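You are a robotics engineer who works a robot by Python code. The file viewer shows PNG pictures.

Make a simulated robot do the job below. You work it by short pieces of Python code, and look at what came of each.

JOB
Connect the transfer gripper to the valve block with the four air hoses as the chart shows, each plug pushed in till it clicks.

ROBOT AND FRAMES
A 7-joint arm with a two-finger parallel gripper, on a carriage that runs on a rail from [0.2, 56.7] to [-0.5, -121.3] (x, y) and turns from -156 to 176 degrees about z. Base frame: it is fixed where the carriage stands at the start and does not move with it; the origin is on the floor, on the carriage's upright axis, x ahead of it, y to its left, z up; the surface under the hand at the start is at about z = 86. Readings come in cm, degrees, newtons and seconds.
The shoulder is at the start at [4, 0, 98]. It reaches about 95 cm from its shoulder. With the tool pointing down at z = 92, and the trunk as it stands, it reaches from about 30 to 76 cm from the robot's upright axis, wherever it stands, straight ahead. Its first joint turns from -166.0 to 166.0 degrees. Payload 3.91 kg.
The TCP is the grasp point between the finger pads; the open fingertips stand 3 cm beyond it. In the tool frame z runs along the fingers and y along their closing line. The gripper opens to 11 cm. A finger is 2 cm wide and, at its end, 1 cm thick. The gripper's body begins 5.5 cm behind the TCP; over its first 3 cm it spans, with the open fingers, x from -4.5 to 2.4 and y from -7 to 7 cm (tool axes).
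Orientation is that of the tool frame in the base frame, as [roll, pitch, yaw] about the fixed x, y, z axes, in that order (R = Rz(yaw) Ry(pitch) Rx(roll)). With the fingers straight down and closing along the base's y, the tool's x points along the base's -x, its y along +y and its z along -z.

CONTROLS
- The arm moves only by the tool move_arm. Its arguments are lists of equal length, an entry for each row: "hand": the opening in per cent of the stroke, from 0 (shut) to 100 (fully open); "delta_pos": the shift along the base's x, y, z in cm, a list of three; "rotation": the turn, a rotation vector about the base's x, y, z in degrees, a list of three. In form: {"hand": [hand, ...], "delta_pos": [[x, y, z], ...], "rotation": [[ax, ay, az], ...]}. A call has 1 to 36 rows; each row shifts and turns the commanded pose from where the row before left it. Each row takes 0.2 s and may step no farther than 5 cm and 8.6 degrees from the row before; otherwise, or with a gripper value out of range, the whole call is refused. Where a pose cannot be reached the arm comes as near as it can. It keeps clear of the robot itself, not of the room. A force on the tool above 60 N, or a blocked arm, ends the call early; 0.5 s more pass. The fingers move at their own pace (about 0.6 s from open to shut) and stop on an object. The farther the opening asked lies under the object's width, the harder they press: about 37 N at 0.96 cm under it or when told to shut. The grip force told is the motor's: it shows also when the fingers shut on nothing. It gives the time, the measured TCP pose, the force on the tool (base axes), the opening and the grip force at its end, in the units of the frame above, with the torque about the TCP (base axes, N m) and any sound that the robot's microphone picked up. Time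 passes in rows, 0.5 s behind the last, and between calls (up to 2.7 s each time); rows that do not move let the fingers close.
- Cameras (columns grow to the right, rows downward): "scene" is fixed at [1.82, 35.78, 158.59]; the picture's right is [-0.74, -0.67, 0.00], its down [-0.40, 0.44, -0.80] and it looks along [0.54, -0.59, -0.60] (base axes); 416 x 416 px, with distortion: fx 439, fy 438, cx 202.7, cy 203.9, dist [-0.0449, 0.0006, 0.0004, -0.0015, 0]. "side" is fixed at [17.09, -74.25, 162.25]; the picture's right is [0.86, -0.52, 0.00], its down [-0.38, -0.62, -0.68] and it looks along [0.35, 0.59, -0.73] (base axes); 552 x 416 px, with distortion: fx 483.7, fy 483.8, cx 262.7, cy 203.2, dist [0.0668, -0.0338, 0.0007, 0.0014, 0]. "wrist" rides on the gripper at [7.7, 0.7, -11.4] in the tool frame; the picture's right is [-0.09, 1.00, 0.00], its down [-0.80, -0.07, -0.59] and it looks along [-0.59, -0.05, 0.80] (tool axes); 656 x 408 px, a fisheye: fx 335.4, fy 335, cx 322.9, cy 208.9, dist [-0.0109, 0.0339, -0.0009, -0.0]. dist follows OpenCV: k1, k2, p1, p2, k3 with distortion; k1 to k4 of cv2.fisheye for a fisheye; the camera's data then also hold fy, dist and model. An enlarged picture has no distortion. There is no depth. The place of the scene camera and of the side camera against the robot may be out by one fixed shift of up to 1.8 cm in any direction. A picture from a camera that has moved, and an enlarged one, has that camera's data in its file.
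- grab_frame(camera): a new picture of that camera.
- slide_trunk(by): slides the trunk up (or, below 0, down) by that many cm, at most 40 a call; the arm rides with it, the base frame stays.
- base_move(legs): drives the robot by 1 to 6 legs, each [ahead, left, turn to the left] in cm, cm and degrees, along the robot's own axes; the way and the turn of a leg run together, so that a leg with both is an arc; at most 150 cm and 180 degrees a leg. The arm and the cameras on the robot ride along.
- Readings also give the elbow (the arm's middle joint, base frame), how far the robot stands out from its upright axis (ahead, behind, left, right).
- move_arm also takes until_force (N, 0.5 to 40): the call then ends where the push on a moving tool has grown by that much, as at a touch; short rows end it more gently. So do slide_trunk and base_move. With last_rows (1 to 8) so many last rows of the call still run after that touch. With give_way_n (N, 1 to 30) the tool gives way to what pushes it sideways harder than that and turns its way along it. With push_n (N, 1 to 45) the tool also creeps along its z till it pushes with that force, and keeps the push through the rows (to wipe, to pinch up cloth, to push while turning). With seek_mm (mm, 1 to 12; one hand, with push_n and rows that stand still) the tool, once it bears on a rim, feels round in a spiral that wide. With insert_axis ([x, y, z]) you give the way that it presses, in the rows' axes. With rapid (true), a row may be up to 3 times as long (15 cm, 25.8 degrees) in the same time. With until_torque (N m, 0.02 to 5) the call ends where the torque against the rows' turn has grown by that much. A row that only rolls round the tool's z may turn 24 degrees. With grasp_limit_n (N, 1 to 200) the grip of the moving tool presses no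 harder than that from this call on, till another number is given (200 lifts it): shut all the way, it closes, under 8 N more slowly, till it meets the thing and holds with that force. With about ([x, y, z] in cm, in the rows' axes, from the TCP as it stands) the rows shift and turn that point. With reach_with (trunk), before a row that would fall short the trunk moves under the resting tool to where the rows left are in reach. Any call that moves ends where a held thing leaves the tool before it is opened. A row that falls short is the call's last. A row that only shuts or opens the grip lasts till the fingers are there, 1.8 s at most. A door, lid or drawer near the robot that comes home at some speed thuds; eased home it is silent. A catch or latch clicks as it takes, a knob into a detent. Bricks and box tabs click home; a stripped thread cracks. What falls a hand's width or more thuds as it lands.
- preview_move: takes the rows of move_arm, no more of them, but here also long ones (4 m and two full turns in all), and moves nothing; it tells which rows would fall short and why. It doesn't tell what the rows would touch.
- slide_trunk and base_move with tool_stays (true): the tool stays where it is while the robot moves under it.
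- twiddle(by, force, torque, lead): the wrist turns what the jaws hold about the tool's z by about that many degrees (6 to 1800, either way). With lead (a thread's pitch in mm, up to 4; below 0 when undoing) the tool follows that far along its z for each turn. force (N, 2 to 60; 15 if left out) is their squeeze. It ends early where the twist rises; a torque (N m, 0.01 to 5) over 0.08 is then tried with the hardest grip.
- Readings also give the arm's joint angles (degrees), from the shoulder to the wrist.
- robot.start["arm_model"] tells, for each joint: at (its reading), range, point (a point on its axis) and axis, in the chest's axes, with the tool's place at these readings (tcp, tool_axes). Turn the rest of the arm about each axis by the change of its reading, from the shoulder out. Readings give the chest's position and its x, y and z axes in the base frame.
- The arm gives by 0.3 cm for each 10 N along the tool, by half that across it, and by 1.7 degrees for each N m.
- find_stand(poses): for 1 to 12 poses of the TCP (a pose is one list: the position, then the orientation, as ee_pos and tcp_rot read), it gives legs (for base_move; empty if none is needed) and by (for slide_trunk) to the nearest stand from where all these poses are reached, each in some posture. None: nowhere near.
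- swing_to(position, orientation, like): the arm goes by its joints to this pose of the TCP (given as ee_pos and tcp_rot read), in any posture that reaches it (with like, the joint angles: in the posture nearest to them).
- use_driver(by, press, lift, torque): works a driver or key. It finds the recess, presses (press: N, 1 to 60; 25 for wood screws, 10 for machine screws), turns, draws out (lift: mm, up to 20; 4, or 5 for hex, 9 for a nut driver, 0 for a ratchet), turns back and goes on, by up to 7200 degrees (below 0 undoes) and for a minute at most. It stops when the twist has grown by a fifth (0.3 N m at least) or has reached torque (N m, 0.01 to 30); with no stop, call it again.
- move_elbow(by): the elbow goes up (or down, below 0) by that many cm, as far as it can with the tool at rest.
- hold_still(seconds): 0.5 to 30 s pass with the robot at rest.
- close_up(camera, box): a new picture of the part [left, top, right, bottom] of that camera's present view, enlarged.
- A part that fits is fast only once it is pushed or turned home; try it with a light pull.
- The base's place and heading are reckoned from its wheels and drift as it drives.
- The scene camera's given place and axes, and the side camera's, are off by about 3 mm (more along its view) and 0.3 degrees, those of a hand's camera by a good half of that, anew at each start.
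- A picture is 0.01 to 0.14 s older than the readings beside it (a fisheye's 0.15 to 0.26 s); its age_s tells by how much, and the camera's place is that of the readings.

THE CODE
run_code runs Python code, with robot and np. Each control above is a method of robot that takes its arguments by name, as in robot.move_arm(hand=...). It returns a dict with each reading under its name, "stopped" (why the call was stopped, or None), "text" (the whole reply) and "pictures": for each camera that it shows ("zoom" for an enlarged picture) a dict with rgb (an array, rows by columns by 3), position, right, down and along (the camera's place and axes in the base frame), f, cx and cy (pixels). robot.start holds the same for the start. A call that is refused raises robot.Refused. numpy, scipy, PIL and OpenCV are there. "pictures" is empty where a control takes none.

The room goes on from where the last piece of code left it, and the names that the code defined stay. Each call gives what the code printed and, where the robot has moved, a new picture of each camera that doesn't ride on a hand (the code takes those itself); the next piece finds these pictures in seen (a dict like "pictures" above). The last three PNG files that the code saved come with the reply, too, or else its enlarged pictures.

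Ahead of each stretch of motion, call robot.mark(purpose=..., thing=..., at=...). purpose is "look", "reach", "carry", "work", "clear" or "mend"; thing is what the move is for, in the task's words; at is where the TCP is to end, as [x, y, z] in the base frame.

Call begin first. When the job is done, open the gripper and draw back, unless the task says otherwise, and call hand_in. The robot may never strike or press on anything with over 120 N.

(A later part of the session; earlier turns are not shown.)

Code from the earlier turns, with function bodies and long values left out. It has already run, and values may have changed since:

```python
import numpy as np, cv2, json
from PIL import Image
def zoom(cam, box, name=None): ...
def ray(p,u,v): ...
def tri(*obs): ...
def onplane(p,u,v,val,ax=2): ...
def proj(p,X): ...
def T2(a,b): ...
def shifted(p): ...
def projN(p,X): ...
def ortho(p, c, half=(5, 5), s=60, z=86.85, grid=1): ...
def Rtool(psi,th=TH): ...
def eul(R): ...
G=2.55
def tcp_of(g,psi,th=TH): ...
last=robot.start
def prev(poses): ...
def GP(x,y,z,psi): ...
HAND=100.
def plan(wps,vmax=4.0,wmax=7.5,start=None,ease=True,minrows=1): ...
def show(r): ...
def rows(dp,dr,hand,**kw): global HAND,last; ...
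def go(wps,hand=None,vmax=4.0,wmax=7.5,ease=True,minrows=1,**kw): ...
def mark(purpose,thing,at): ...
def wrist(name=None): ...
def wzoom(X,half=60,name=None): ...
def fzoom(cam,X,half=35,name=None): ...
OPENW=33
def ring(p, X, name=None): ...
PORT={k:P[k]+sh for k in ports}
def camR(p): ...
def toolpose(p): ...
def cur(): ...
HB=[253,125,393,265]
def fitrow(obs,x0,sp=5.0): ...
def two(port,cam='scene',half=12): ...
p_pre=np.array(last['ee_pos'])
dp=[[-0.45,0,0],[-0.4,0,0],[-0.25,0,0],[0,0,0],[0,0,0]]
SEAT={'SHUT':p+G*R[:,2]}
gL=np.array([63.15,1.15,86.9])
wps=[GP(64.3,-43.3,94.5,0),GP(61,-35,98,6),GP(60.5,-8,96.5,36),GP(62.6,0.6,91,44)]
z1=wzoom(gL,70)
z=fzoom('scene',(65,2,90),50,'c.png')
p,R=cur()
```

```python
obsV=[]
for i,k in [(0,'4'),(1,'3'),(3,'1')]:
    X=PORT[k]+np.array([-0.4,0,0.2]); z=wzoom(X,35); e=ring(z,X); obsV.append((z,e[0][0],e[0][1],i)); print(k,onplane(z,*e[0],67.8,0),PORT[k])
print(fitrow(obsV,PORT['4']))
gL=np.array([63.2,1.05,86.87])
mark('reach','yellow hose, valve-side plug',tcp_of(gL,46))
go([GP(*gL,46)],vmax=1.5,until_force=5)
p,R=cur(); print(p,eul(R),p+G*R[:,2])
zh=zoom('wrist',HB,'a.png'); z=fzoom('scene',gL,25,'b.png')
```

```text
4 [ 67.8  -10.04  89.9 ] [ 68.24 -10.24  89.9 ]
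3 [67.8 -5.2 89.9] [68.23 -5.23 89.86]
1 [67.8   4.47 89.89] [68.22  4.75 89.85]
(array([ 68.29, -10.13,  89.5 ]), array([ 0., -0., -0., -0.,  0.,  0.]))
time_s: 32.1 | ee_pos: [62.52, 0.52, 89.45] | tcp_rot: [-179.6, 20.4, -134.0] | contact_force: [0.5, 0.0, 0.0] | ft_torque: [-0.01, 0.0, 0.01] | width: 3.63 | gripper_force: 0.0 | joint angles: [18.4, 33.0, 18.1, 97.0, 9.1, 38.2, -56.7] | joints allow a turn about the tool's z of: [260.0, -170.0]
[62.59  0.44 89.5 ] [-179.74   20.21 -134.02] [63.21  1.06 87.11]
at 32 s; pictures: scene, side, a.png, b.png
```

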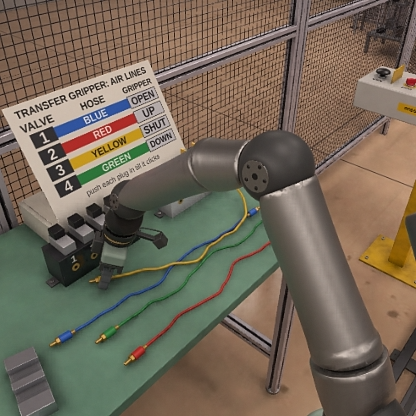

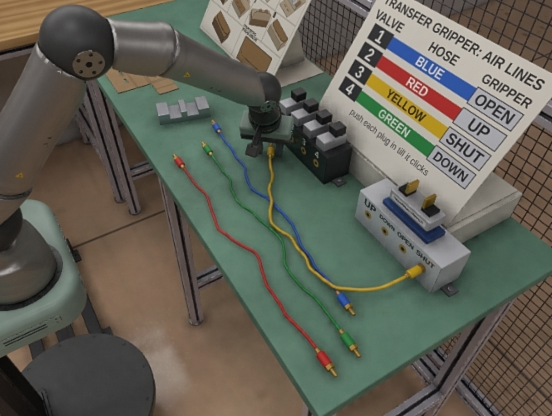

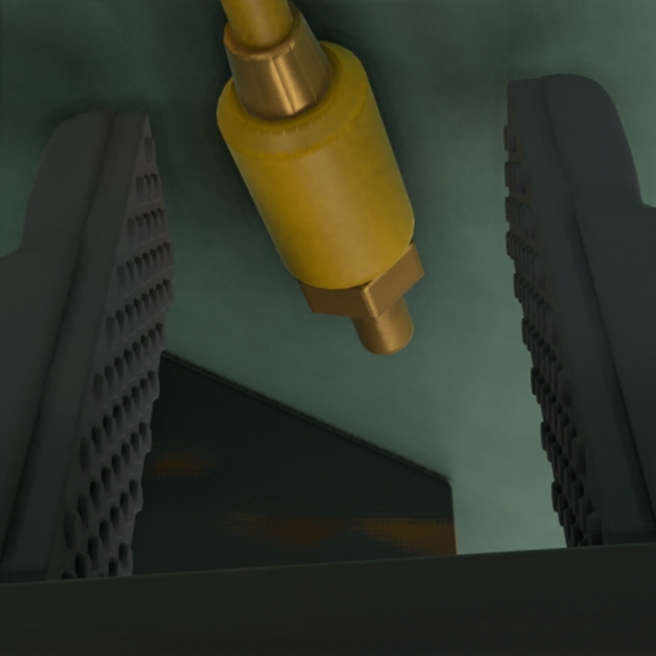

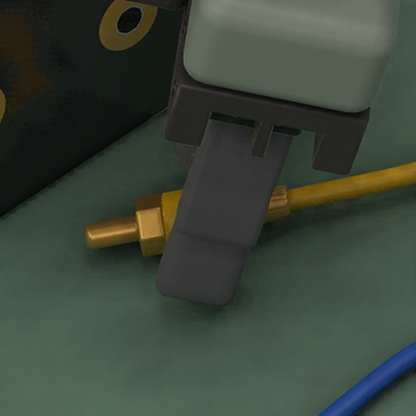

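```python
rows([[-0.04,-0.04,-0.2],[-0.04,-0.04,-0.2]],[[0,0,0]]*2,OPENW,until_force=3)
rows([[0,0,0]],[[0,0,0]],0)
pg,Rg=cur(); print(pg,eul(Rg),pg+G*Rg[:,2])
zh=zoom('wrist',HB,'a.png'); z=fzoom('scene',gL,20,'b.png')
```

```text
time_s: 32.8 | ee_pos: [62.48, 0.38, 89.16] | tcp_rot: [-179.6, 20.4, -134.0] | contact_force: [0.6, 0.2, 1.2] | ft_torque: [0.06, -0.01, -0.02] | width: 3.63 | gripper_force: 0.1 | joint angles: [18.5, 33.2, 18.2, 97.2, 9.1, 37.7, -56.9] | joints allow a turn about the tool's z of: [260.0, -170.0]
time_s: 33.6 | ee_pos: [62.37, 0.3, 89.2] | tcp_rot: [-179.9, 20.0, -134.0] | contact_force: [0.7, -0.5, 2.9] | mean force: [-0.33, 0.5, 2.49] | ft_torque: [-0.02, -0.01, 0.0] | width: 1.45 | gripper_force: 37.2 | joint angles: [18.3, 33.2, 18.0, 97.0, 8.9, 38.3, -56.6] | joints allow a turn about the tool's z of: [260.0, -170.0]
[62.37  0.33 89.09] [ 179.86   20.01 -134.13] [62.97  0.96 86.69]
at 34 s; pictures: scene, side, a.png, b.png
```

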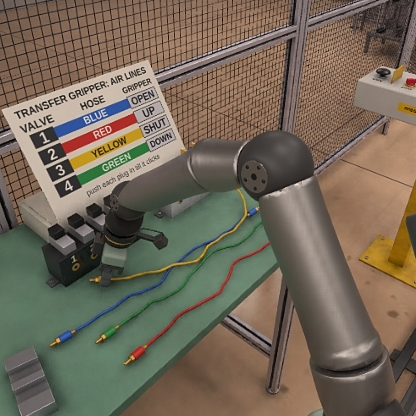

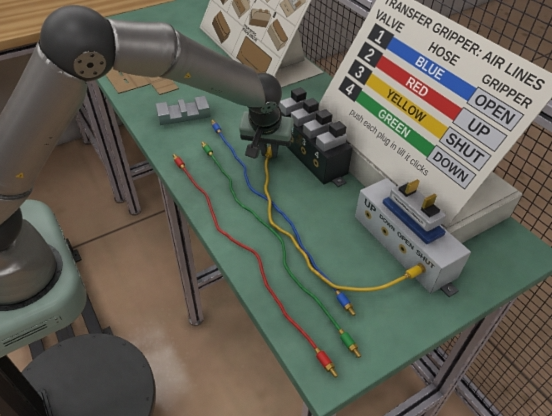

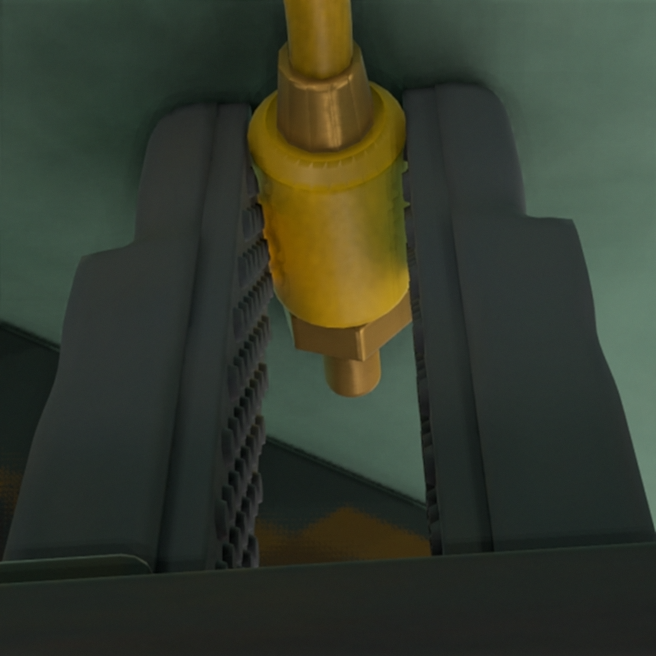

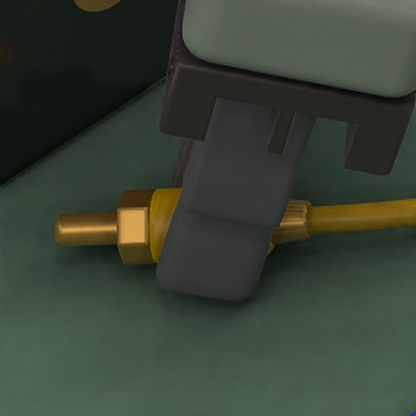

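```python
tg=np.array([63.55,-5.35,90.0])
mark('carry','yellow hose, valve-side plug',tcp_of(tg,0))
go([GP(62.0,-0.5,89.3,32),GP(61.7,-4.6,90.1,4),GP(62.5,-5.35,90.0,0),GP(*tg,0)],vmax=1.8,wmax=7)
p,R=cur(); print(p,eul(R),p+G*R[:,2])
zc,zt=two(PORT['3'],'side'); zs=fzoom('scene',PORT['3'],20,'c.png')
```

```text
time_s: 36.1 | ee_pos: [62.64, -5.32, 92.43] | tcp_rot: [-179.4, 20.3, -179.6] | contact_force: [0.3, 0.2, -1.0] | ft_torque: [0.01, 0.01, 0.03] | width: 1.45 | gripper_force: 36.6 | joint angles: [3.4, 27.1, -2.9, 99.7, 5.3, 33.0, -10.0] | joints allow a turn about the tool's z of: [220.0, -210.0]
[62.62 -5.12 92.28] [-179.43   20.11 -179.6 ] [63.5  -5.14 89.89]
at 36 s; pictures: scene, side, a.png, b.png, c.png
```

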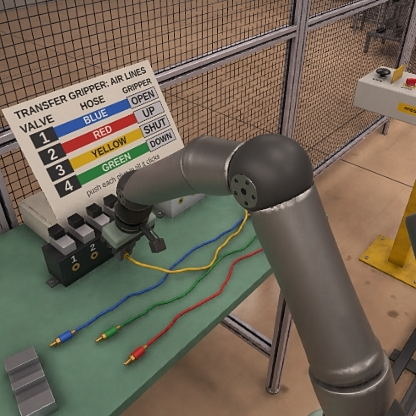

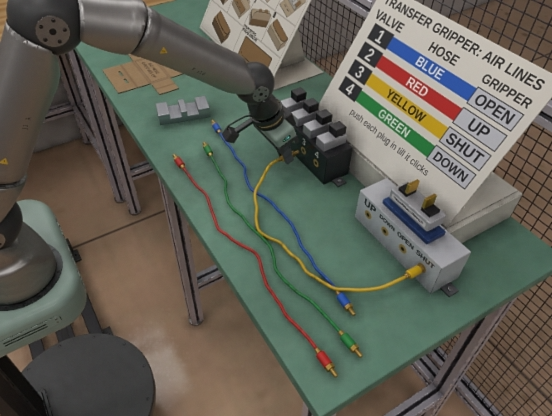

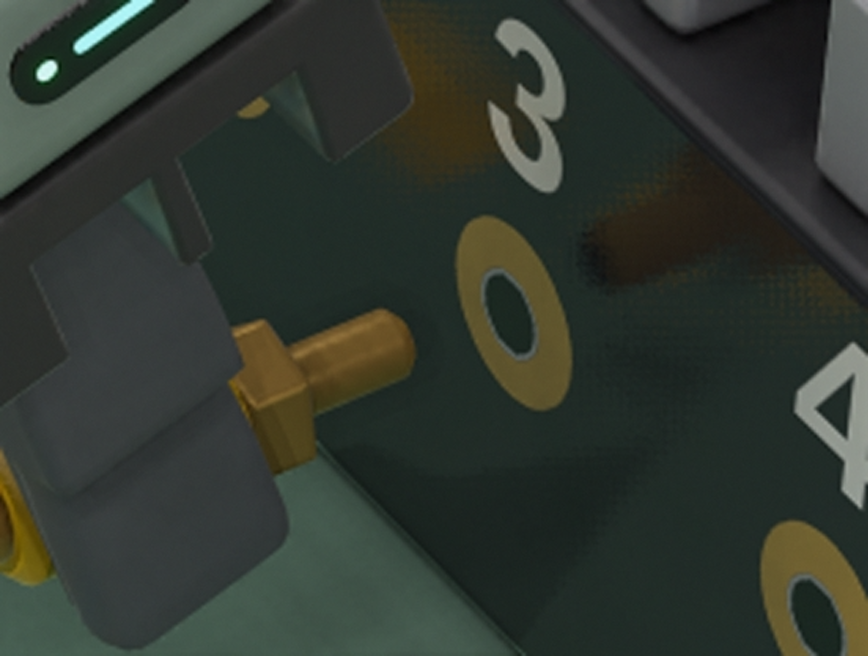

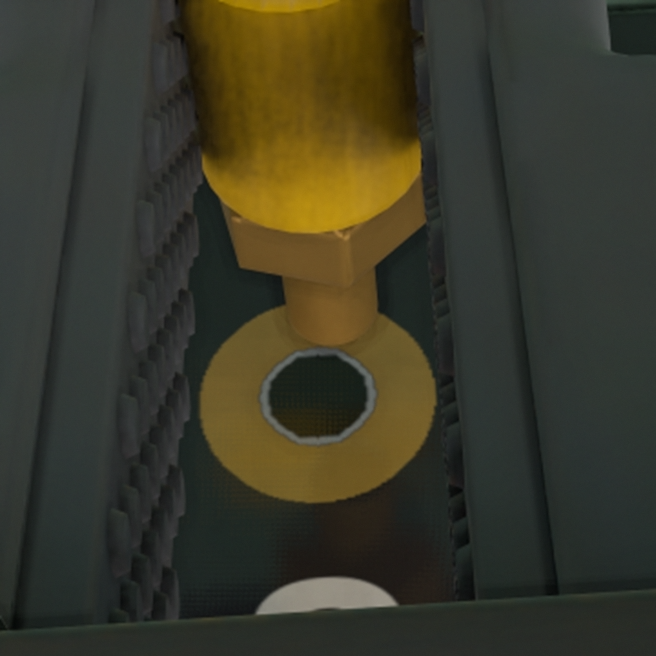

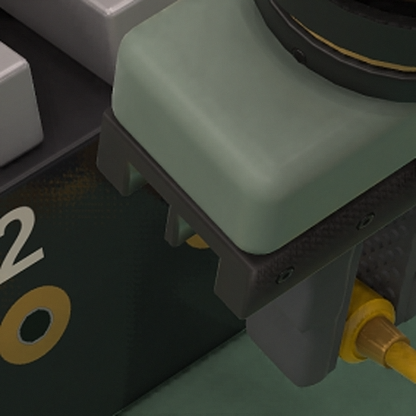

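```python
def offs(zc,zt,pc,tc,pw,tw):
    a,r=tri((zc,)+pc,(zt,)+pw); b,r2=tri((zc,)+tc,(zt,)+tw)
    p,R=toolpose(zt)
    print('port',a,r,'tip',b,r2,'port-tip',a-b,'tip in tool',R.T@(b-p)); return a-b
d=offs(zc,zt,(510,314),(403,340),(318,396),(332,311))
```

```text
port [68.18 -5.26 89.89] [0.01, 0.01] tip [67.09 -5.05 89.85] [0.05, 0.05] port-tip [ 1.09 -0.2   0.04] tip in tool [-3.36  0.08  3.82]
at 36 s; pictures: none, as the robot has not moved
```

```python
def insert(d,thing,extra=0.85,zb=0.03):
    global p_pre,cmd
    p,R=cur(); mark('work',thing,p+np.array([d[0]+1.4,d[1],d[2]]))
    p_pre=np.array(last['ee_pos'])
    L1=d[0]+0.6
    a=max(0.0,min(0.5,d[0]-0.45))
    n=int(np.ceil((L1-a)/0.35))
    dp=[[a*0.5,d[1]*0.6,(d[2]+zb)*0.6],[a*0.5,d[1]*0.4,(d[2]+zb)*0.4]]+[[(L1-a)/n,0,0]]*n
    r=rows(dp,[[0,0,0]]*len(dp),0,until_force=9)
    if r['stopped']: print('STOP at',np.array(last['ee_pos'])-p_pre); return False
    L2=0.8+extra; n=int(np.ceil(L2/0.2)); dp=[[L2/n,0,0]]*n
    r=rows(dp,[[0,0,0]]*len(dp),0,until_force=30)
    cmd=L1+L2; print('cmd',cmd,'went',np.array(last['ee_pos'])-p_pre)
    return 'heard' in r['text']
ok=insert(d,'yellow plug into valve port 3',extra=0.7)
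zc,zt=two(PORT['3'],'side')
```

```text
time_s: 37.6 | ee_pos: [64.27, -5.53, 92.47] | tcp_rot: [-179.9, 19.8, -179.6] | contact_force: [-4.7, 0.4, -1.9] | ft_torque: [0.0, 0.18, 0.0] | width: 1.45 | gripper_force: 36.8 | joint angles: [4.1, 29.4, -2.5, 95.8, 5.7, 35.2, -10.4] | joints allow a turn about the tool's z of: [220.0, -210.0]
time_s: 39.4 | ee_pos: [65.28, -5.52, 92.29] | tcp_rot: [-179.8, 19.3, -179.8] | contact_force: [-19.7, 0.5, 0.3] | ft_torque: [-0.01, 0.41, -0.02] | width: 1.45 | gripper_force: 36.9 | joint angles: [3.8, 31.0, -2.7, 92.9, 5.5, 37.1, -9.9] | joints allow a turn about the tool's z of: [220.0, -210.0] | heard: snap
cmd 3.186207139889382 went [ 2.64 -0.2  -0.14]
at 39 s; pictures: scene, side, a.png, b.png
```

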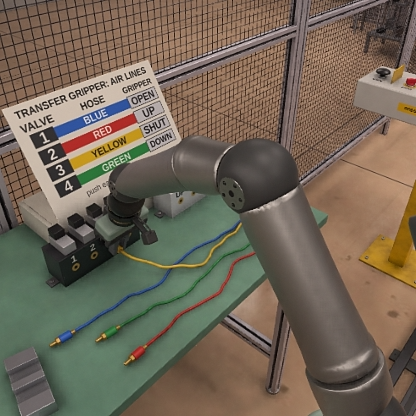

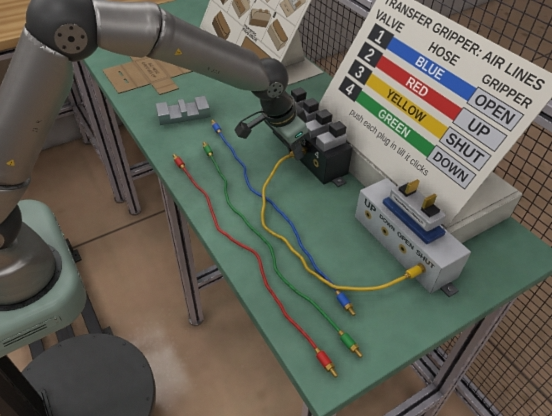

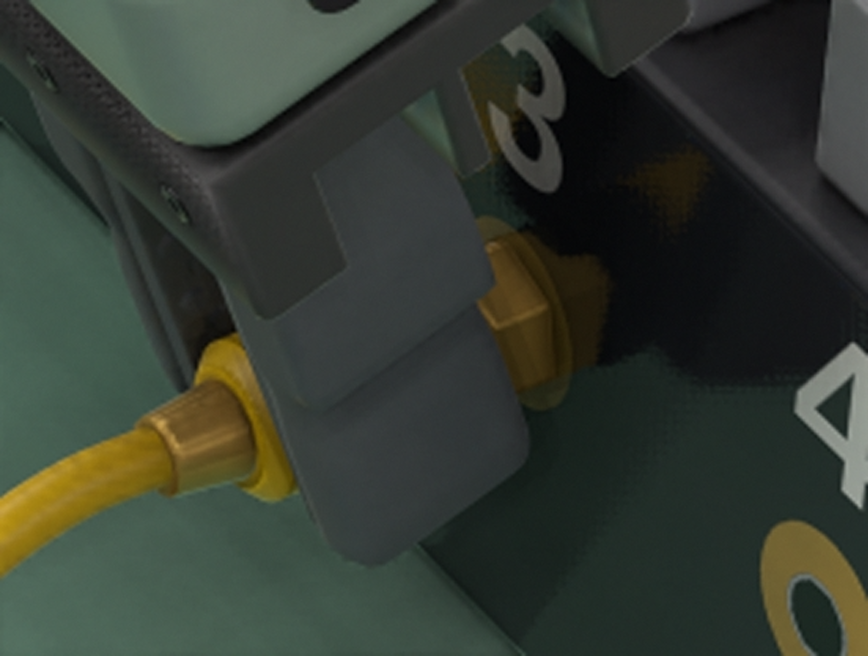

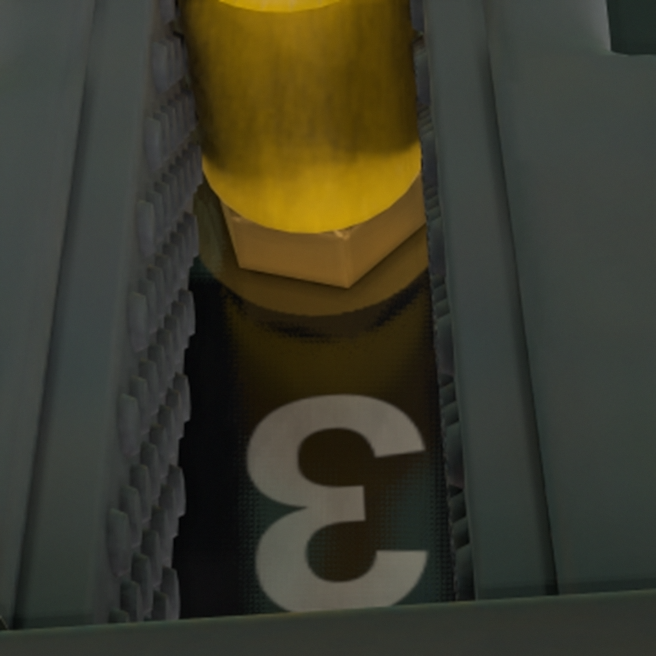

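```python
def tug(thing,k=0.22):
    p,R=cur(); mark('work',thing+', light pull',p+np.array([-0.1,0,0]))
    x0=last['ee_pos'][0]; b=cmd-(x0-p_pre[0])+k
    rows([[-b*0.45,0,0],[-b*0.35,0,-0.02],[-b*0.2,0,-0.02],[0,0,0],[0,0,0]],[[0,0,0]]*5,0)
    print('back',b,'moved',last['ee_pos'][0]-x0)
    p,R=cur(); print('G',p+G*R[:,2]); return p+G*R[:,2]
SEAT['3']=tug('yellow plug in port 3',0.25)
zc,zt=two(PORT['3'],'side')
z=fzoom('scene',(54,13,86.8),50)
Image.fromarray(ortho(z,(52,13),(11,9),35,z=86.85,grid=1)).save('c.png')
```

```text
time_s: 40.5 | ee_pos: [65.25, -5.51, 92.24] | tcp_rot: [-179.8, 20.1, -179.8] | contact_force: [-2.1, -1.4, -0.1] | mean force: [-2.54, -1.02, -0.48] | ft_torque: [-0.04, 0.13, -0.04] | width: 1.45 | gripper_force: 36.4 | joint angles: [3.8, 30.5, -2.7, 93.9, 5.5, 35.7, -10.0] | joints allow a turn about the tool's z of: [220.0, -210.0]
back 0.7962071398893813 moved -0.030000000000001137
G [66.04 -5.57 89.9 ]
at 41 s; pictures: scene, side, a.png, b.png, c.png
```

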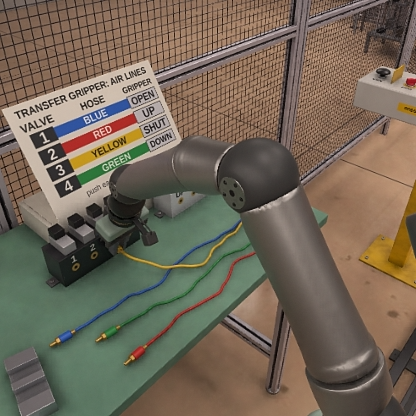

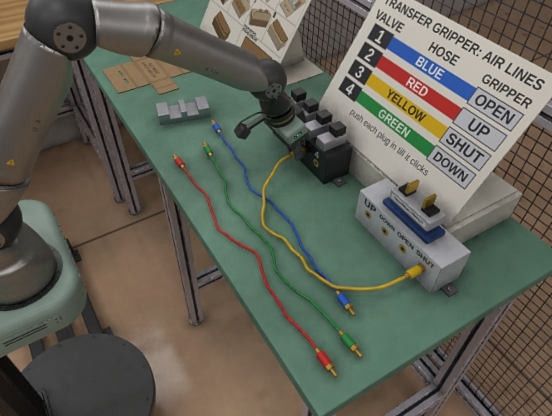

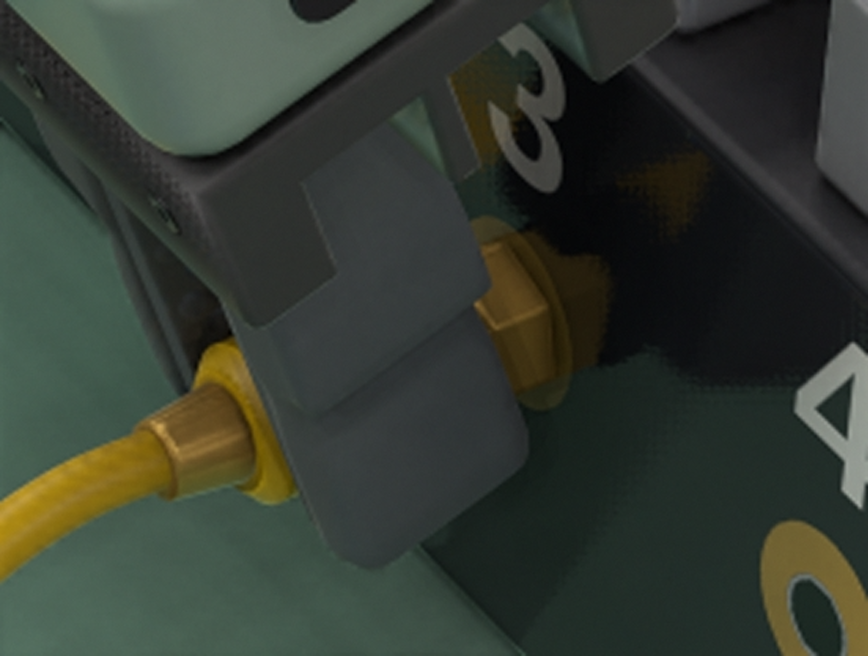

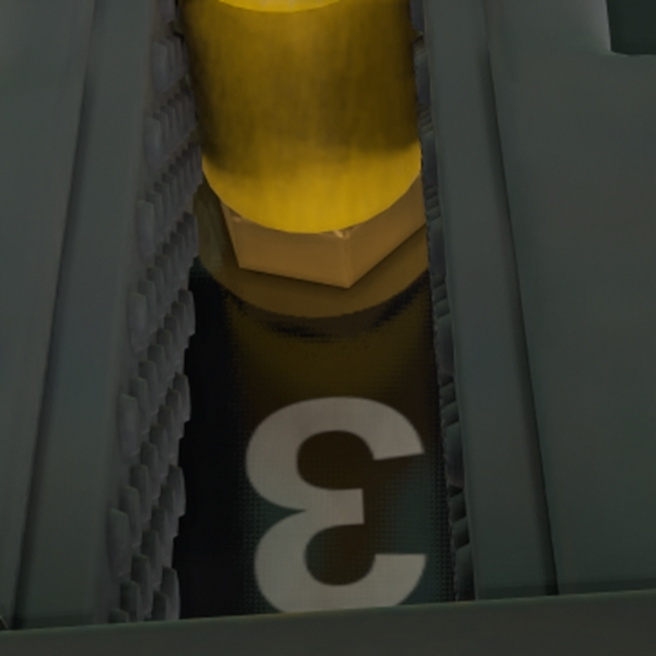

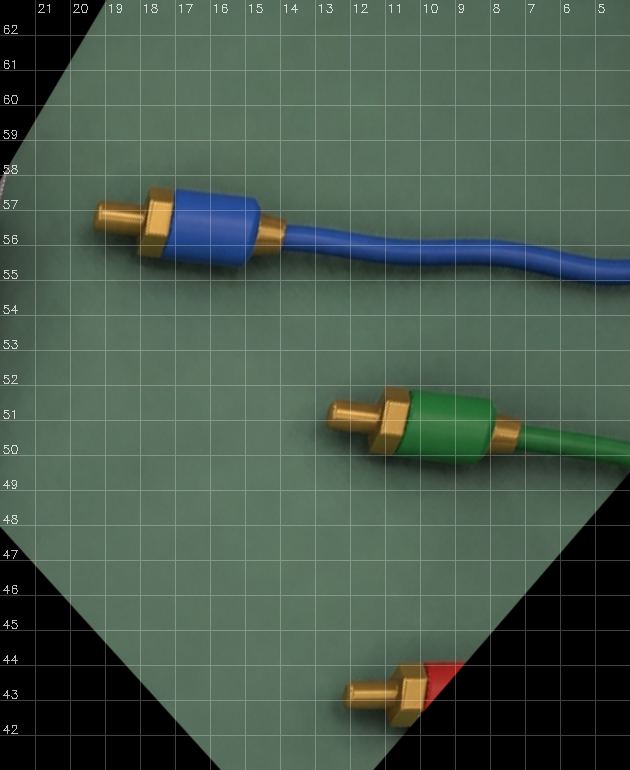

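```python
x0=last['ee_pos'][0]
r=rows([[-0.33,0,0],[0,0,0],[0,0,0]],[[0,0,0]]*3,0)
print(r.keys())
held=r['mean force'][0]>1.5 and abs(r['ee_pos'][0]-x0)<0.2
print('held',held,r['ee_pos'][0]-x0)
def release(thing):
    p,R=cur(); mark('clear',thing,p+np.array([-1.4,0,4.3]))
    rows([[0.15,0,0]],[[0,0,0]],OPENW)
def look_plug(g):
    w=wrist('a.png'); z1=wzoom(g,70)
    Image.fromarray(ortho(z1,g,(5,5),60,z=86.8)).save('b.png')
    p,R=cur(); print(p,eul(R),'G',p+G*R[:,2]); return z1
if held:
    release('yellow plug in port 3')
    g=np.array([56.3,15.8,86.75])
    mark('reach','blue hose, valve-side plug',tcp_of(g,84))
    wps=[GP(64.6,-5.3,94.3,0),GP(60,2,96,32),GP(56.6,13,93.5,76),GP(56.25,15.3,90.5,84)]
    print(prev(wps+[GP(*g,84)])['text'])
    go(wps,vmax=3.5)
    z1=look_plug(g)
```

```text
time_s: 41.2 | ee_pos: [65.08, -5.46, 92.28] | tcp_rot: [-179.8, 20.7, -179.6] | contact_force: [7.7, -0.5, -0.9] | mean force: [7.58, -1.14, -1.18] | ft_torque: [-0.01, -0.08, 0.0] | width: 1.45 | gripper_force: 36.7 | joint angles: [3.9, 30.2, -2.5, 94.7, 5.7, 34.7, -10.2] | joints allow a turn about the tool's z of: [220.0, -210.0]
dict_keys(['stopped', 'text', 'time_s', 'ee_pos', 'tcp_rot', 'contact_force', 'mean force', 'ft_torque', 'width', 'gripper_force', 'joint angles', 'elbow', "joints allow a turn about the tool's z of", 'trunk travel left (down, up)', 'robot x, y, heading', 'stands out', 'chest position', 'chest axes', 'pictures'])
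held True -0.1700000000000017
time_s: 42.0 | ee_pos: [64.93, -5.59, 92.42] | tcp_rot: [-179.8, 20.3, -179.8] | contact_force: [0.3, -1.1, 0.3] | ft_torque: [0.03, 0.0, 0.02] | width: 3.65 | gripper_force: 0.0 | joint angles: [3.9, 30.1, -2.6, 94.4, 5.6, 35.3, -10.1] | joints allow a turn about the tool's z of: [220.0, -210.0]
every row is in reach
time_s: 45.5 | ee_pos: [56.16, 14.25, 92.64] | tcp_rot: [-180.0, 20.0, -95.9] | contact_force: [0.0, -0.6, -1.1] | ft_torque: [-0.03, 0.03, -0.01] | width: 3.65 | gripper_force: 0.1 | joint angles: [10.9, 29.2, 25.2, 98.9, 9.5, 48.8, -79.2] | joints allow a turn about the tool's z of: [280.0, -150.0]
[56.32 14.29 92.77] [179.83  19.79 -95.91] G [56.41 15.15 90.37]
at 45 s; pictures: scene, side, a.png, b.png
```

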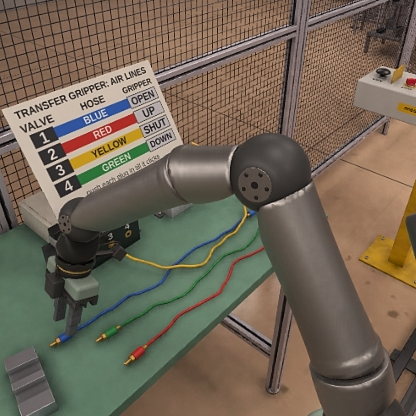

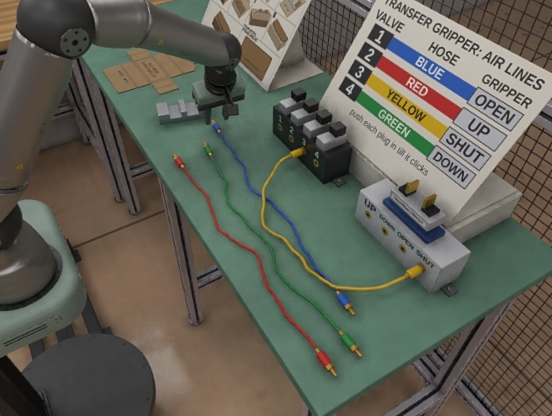

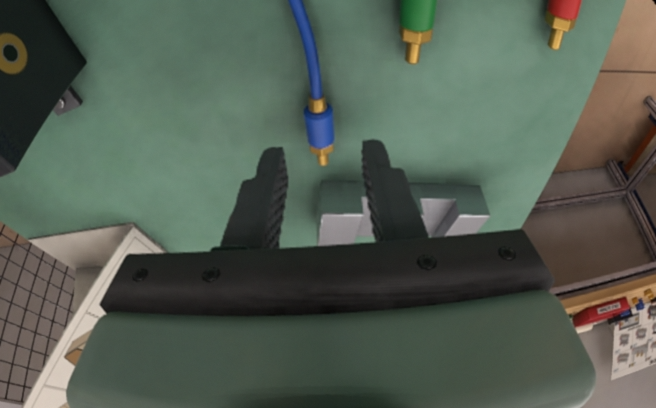

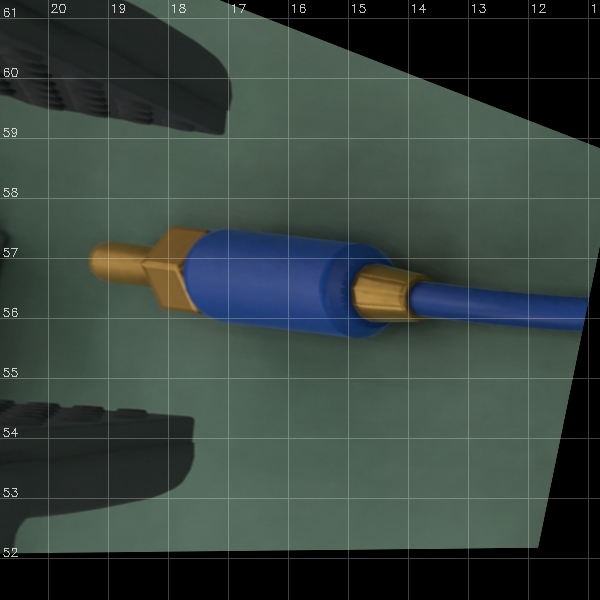

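```python
def grasp(g,psi,thing):
    global pg,Rg,zh
    mark('reach',thing,tcp_of(g,psi))
    p,R=cur(); p[2]=(p[2]+last['ee_pos'][2])/2
    dp,dr=plan([GP(*g,psi)],vmax=1.5,start=(p,R))
    rows(dp,dr,HAND,until_force=4)
    p,R=cur(); print('G',p+G*R[:,2], 'ee z',last['ee_pos'][2]-2.4)
    zh=zoom('wrist',HB,'a.png')
def shut():
    global pg,Rg,zh
    rows([[0,0,0]],[[0,0,0]],0)
    pg,Rg=cur(); print('G',pg+G*Rg[:,2],eul(Rg))
    zh=zoom('wrist',HB,'b.png')
grasp(np.array([56.57,15.77,86.72]),83.5,'blue hose, valve-side plug')
```

```text
time_s: 47.3 | ee_pos: [56.39, 15.01, 89.16] | tcp_rot: [-179.8, 20.3, -96.5] | contact_force: [-0.1, 0.5, 0.4] | ft_torque: [0.03, 0.03, -0.02] | width: 3.64 | gripper_force: 0.2 | joint angles: [10.2, 32.3, 25.0, 100.5, 9.2, 43.6, -79.3] | joints allow a turn about the tool's z of: [280.0, -150.0]
G [56.57 15.79 86.84] ee z 86.75999999999999
at 47 s; pictures: scene, side, a.png
```

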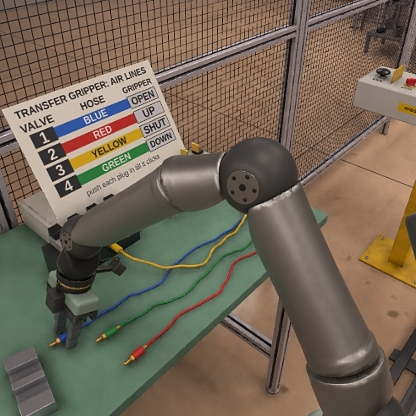

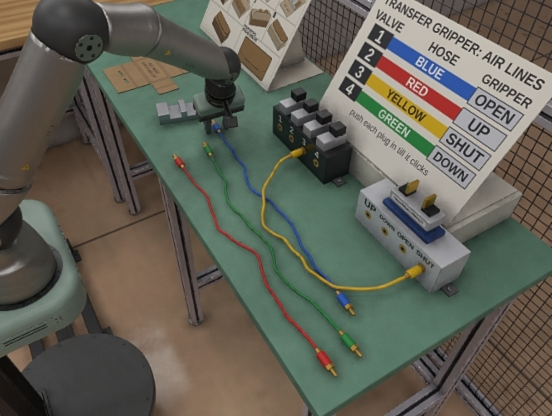

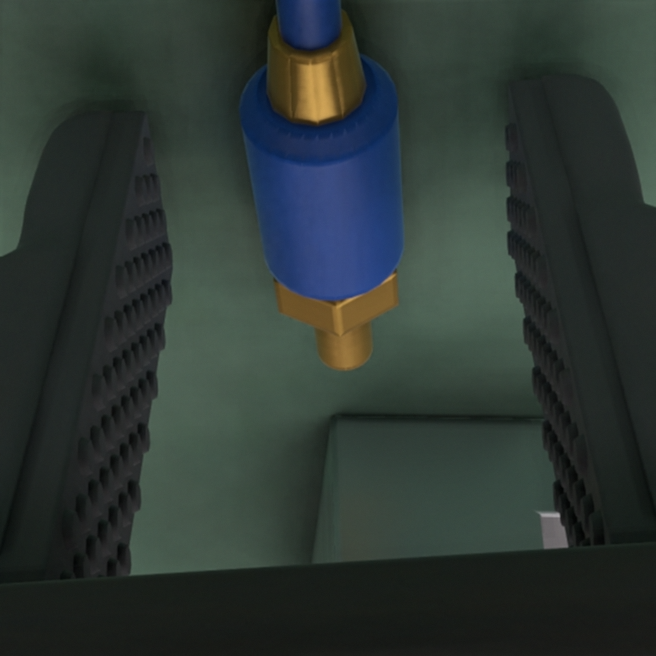

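```python
rows([[0,-0.1,-0.18],[0,0,0]],[[0,0,0]]*2,[OPENW,0])
pg,Rg=cur(); print('G',pg+G*Rg[:,2],eul(Rg))
zh=zoom('wrist',HB,'a.png'); z=fzoom('scene',pg+G*Rg[:,2],20,'b.png')
```

```text
time_s: 48.0 | ee_pos: [56.26, 14.82, 89.17] | tcp_rot: [-179.9, 20.5, -96.5] | contact_force: [-1.7, 1.6, 5.3] | ft_torque: [0.07, 0.09, 0.0] | width: 1.46 | gripper_force: 36.8 | joint angles: [10.4, 32.3, 25.1, 100.7, 9.4, 43.7, -79.5] | joints allow a turn about the tool's z of: [280.0, -150.0]
G [56.44 15.65 86.74] [-180.     20.28  -96.47]
at 48 s; pictures: scene, side, a.png, b.png
```

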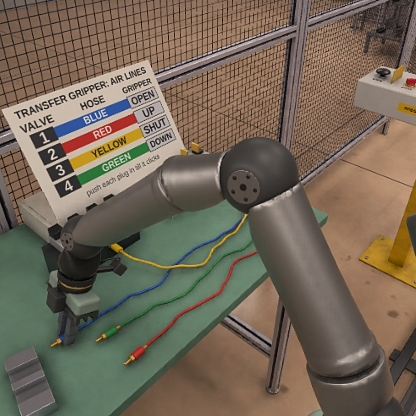

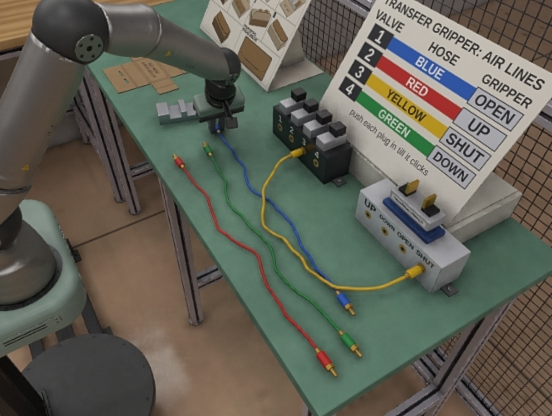

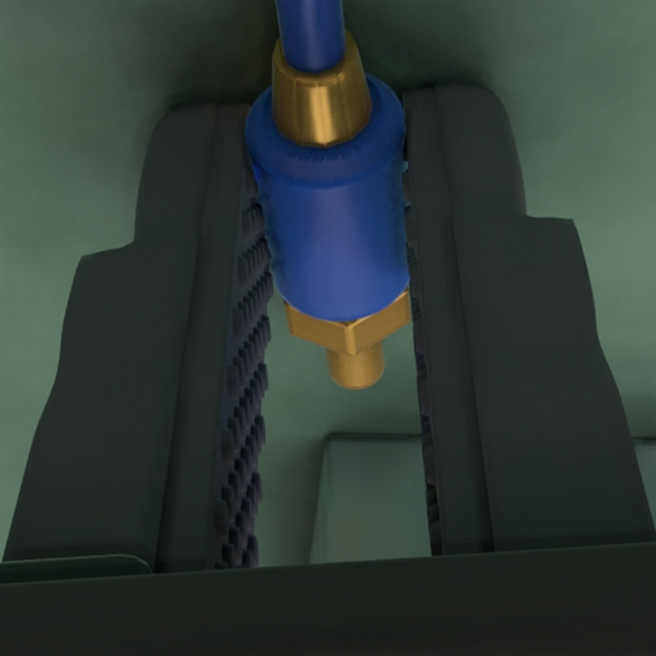

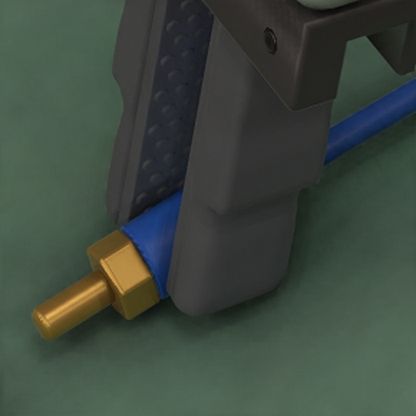

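```python
def carry(wps,thing,vmax=2.5,dz=0):
    mark('carry',thing,wps[-1][0])
    p,R=cur(); p=(p+np.array(last['ee_pos']))/2; p[2]+=dz
    pr=prev(wps)['text']
    assert 'every row' in pr, pr
    dp,dr=plan(wps,vmax,7.0,start=(p,R)); print(len(dp),'rows')
    rows(dp,dr,0)
    p,R=cur(); print(eul(R),'G',p+G*R[:,2])
carry([GP(56.9,14.2,89.8,72),GP(59.5,7.5,90.8,24),GP(62.0,4.5,90.0,0),GP(63.7,4.48,89.95,0)],'blue hose, valve-side plug',dz=-0.15)
zc,zt=two(PORT['1'],'side')
```

```text
15 rows
time_s: 51.6 | ee_pos: [62.85, 4.66, 92.34] | tcp_rot: [-179.8, 20.0, -179.8] | contact_force: [0.2, 0.8, 0.1] | ft_torque: [-0.04, 0.0, 0.02] | width: 1.46 | gripper_force: 36.9 | joint angles: [-11.4, 27.6, -8.1, 99.1, 3.5, 33.6, 2.3] | joints allow a turn about the tool's z of: [210.0, -220.0]
[-179.83   19.89  179.95] G [63.77  4.52 89.98]
at 52 s; pictures: scene, side, a.png, b.png
```

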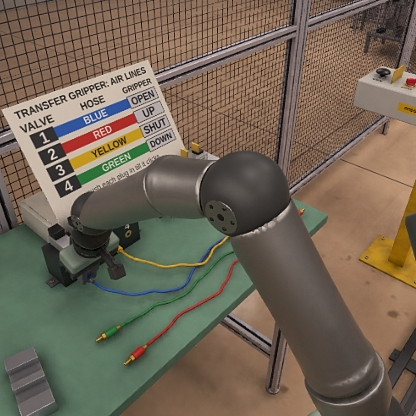

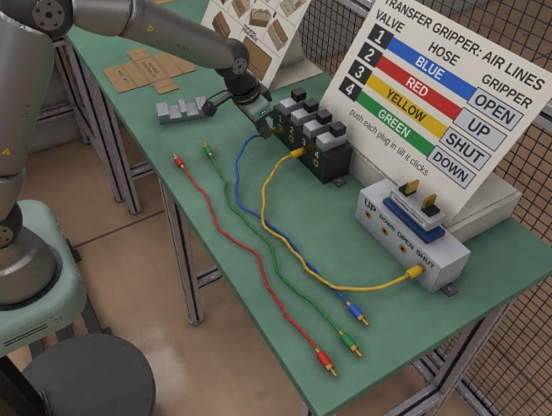

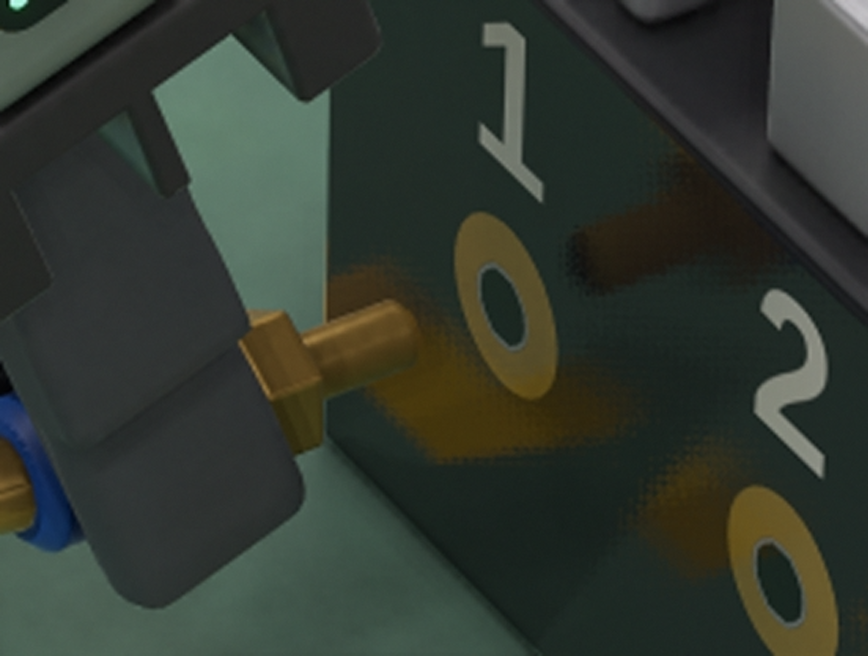

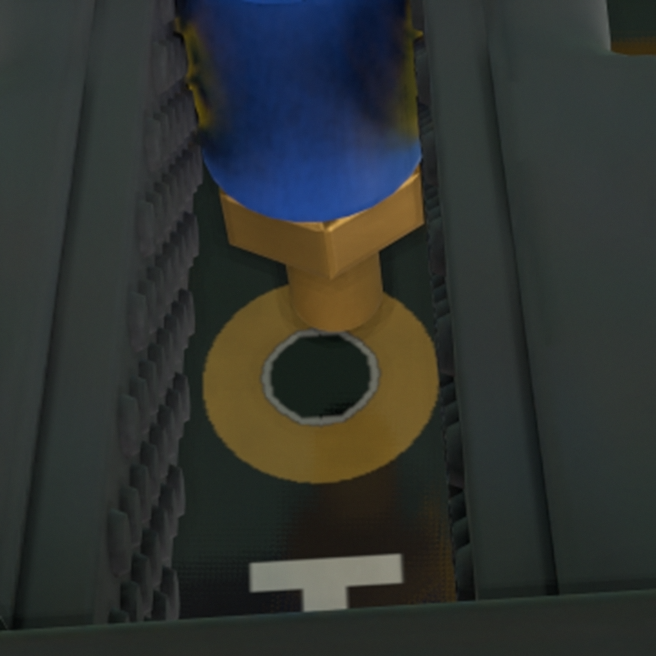

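```python
def tug(thing,pull=5.5,c=0.042):
    p,R=cur(); mark('work',thing+', light pull',p+np.array([-0.1,0,0]))
    x0=last['ee_pos'][0]; b=c*(max(0,-last['contact_force'][0])+pull)
    r=rows([[-b*0.45,0,0],[-b*0.35,0,-0.02],[-b*0.2,0,-0.02],[0,0,0],[0,0,0]],[[0,0,0]]*5,0)
    mv=r['ee_pos'][0]-x0; held=r['mean force'][0]>2 and abs(mv)<0.35
    p,R=cur(); print('back',b,'moved',mv,'held',held,'G',p+G*R[:,2]); return held,p+G*R[:,2]
d=offs(zc,zt,(502,306),(408,330),(321,377),(337,298))
assert abs(d[1])<0.4 and abs(d[2])<0.3
ok=insert(d,'blue plug into valve port 1',extra=0.7)
if ok: held,SEAT['1']=tug('blue plug in port 1')
zc,zt=two(PORT['1'],'side')
Image.fromarray(ortho(shifted(robot.grab_frame(camera='side')['pictures']['side']),(55,-17),(20,40),12,grid=5)).save('c.png')
```

```text
port [67.99  4.45 90.13] [0.06, 0.06] tip [67.01  4.65 90.07] [0.07, 0.07] port-tip [ 0.98 -0.2   0.05] tip in tool [-3.08  0.14  3.57]
time_s: 53.4 | ee_pos: [64.36, 4.44, 92.43] | tcp_rot: [-179.9, 19.8, -179.8] | contact_force: [-5.4, 2.1, -0.7] | ft_torque: [0.02, 0.13, 0.09] | width: 1.46 | gripper_force: 37.7 | joint angles: [-10.4, 29.7, -7.6, 95.5, 3.9, 35.4, 1.4] | joints allow a turn about the tool's z of: [210.0, -220.0]
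time_s: 55.5 | ee_pos: [65.33, 4.46, 92.51] | tcp_rot: [-180.0, 19.0, -179.8] | contact_force: [-20.8, 0.6, 1.3] | ft_torque: [0.03, 0.34, 0.03] | width: 1.45 | gripper_force: 36.8 | joint angles: [-10.2, 31.3, -7.6, 92.6, 4.0, 37.4, 1.5] | joints allow a turn about the tool's z of: [210.0, -220.0] | heard: snap
cmd 3.0756938862328327 went [ 2.48 -0.2   0.17]
time_s: 56.6 | ee_pos: [65.19, 4.51, 92.26] | tcp_rot: [-179.9, 20.7, -179.8] | contact_force: [8.0, 2.2, -1.2] | mean force: [8.09, 0.64, -0.85] | ft_torque: [-0.02, -0.16, 0.09] | width: 1.45 | gripper_force: 37.1 | joint angles: [-10.4, 30.4, -7.6, 94.4, 3.9, 34.9, 1.6] | joints allow a turn about the tool's z of: [210.0, -220.0]
back 1.1046 moved -0.14000000000000057 held True G [66.04  4.54 89.83]
at 57 s; pictures: scene, side, a.png, b.png, c.png
```

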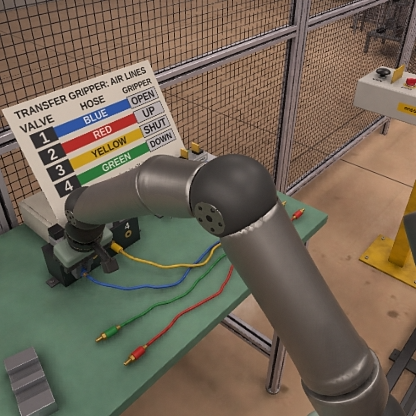

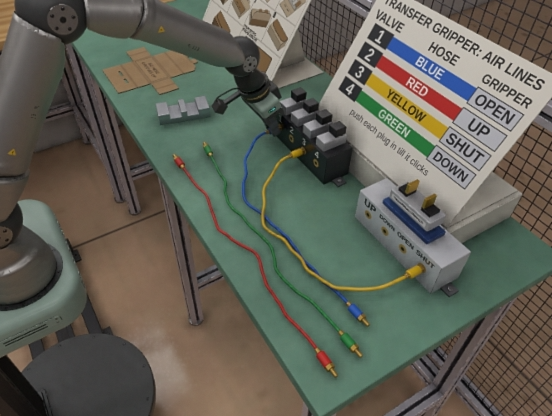

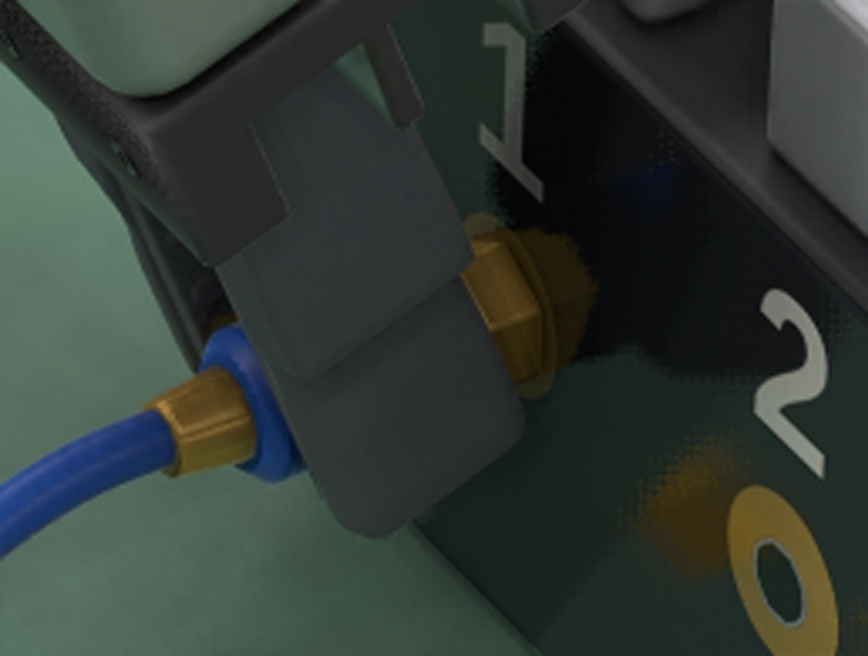

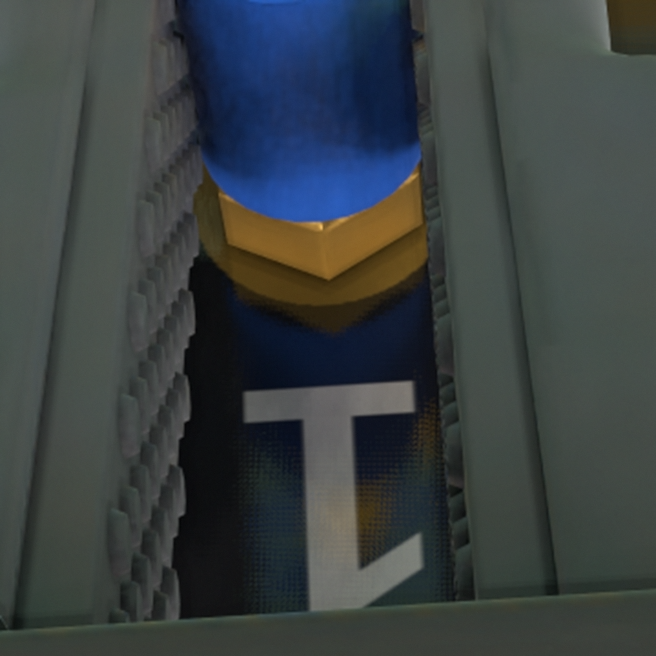

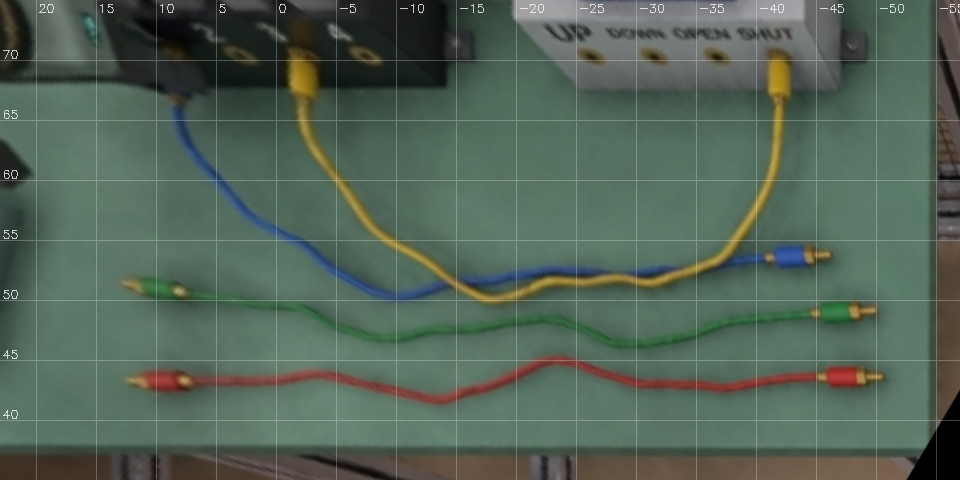

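```python
z=fzoom('side',(52,-44,86.8),50)
Image.fromarray(ortho(z,(51,-44),(10,9),35,z=86.85,grid=1)).save('c.png')
release('blue plug in port 1')
g=np.array([53.5,-43.3,86.85])
mark('reach','blue hose, gripper-side plug',tcp_of(g,-87))
wps=[GP(64.6,4.4,94.3,0),GP(59,-8,98,-20),GP(54,-38,95,-78),GP(53.5,-42.9,90.8,-87)]
print(prev(wps+[GP(*g,-87)])['text'])
dp,dr=plan(wps,4.0); n=len(dp)
rows(dp,dr,[OPENW]*4+[28]*(n-4))
z1=look_plug(g)
```

```text
time_s: 57.4 | ee_pos: [65.03, 4.51, 92.53] | tcp_rot: [-179.9, 19.9, 179.8] | contact_force: [0.5, 0.8, 0.1] | ft_torque: [-0.01, 0.01, 0.0] | width: 3.64 | gripper_force: 0.0 | joint angles: [-10.6, 30.5, -7.9, 94.1, 3.8, 35.9, 2.2] | joints allow a turn about the tool's z of: [210.0, -220.0]
every row is in reach
time_s: 61.1 | ee_pos: [53.42, -42.02, 93.22] | tcp_rot: [179.8, 20.0, 93.3] | contact_force: [-0.7, 0.7, 0.2] | ft_torque: [0.01, 0.0, -0.01] | width: 3.02 | gripper_force: 0.1 | joint angles: [13.5, 42.8, -36.0, 79.2, 11.5, 50.2, 41.8] | joints allow a turn about the tool's z of: [160.0, -250.0]
[ 53.4  -41.93  93.15] [179.87  20.01  93.18] G [ 53.46 -42.8   90.76]
at 61 s; pictures: scene, side, c.png, a.png, b.png
```

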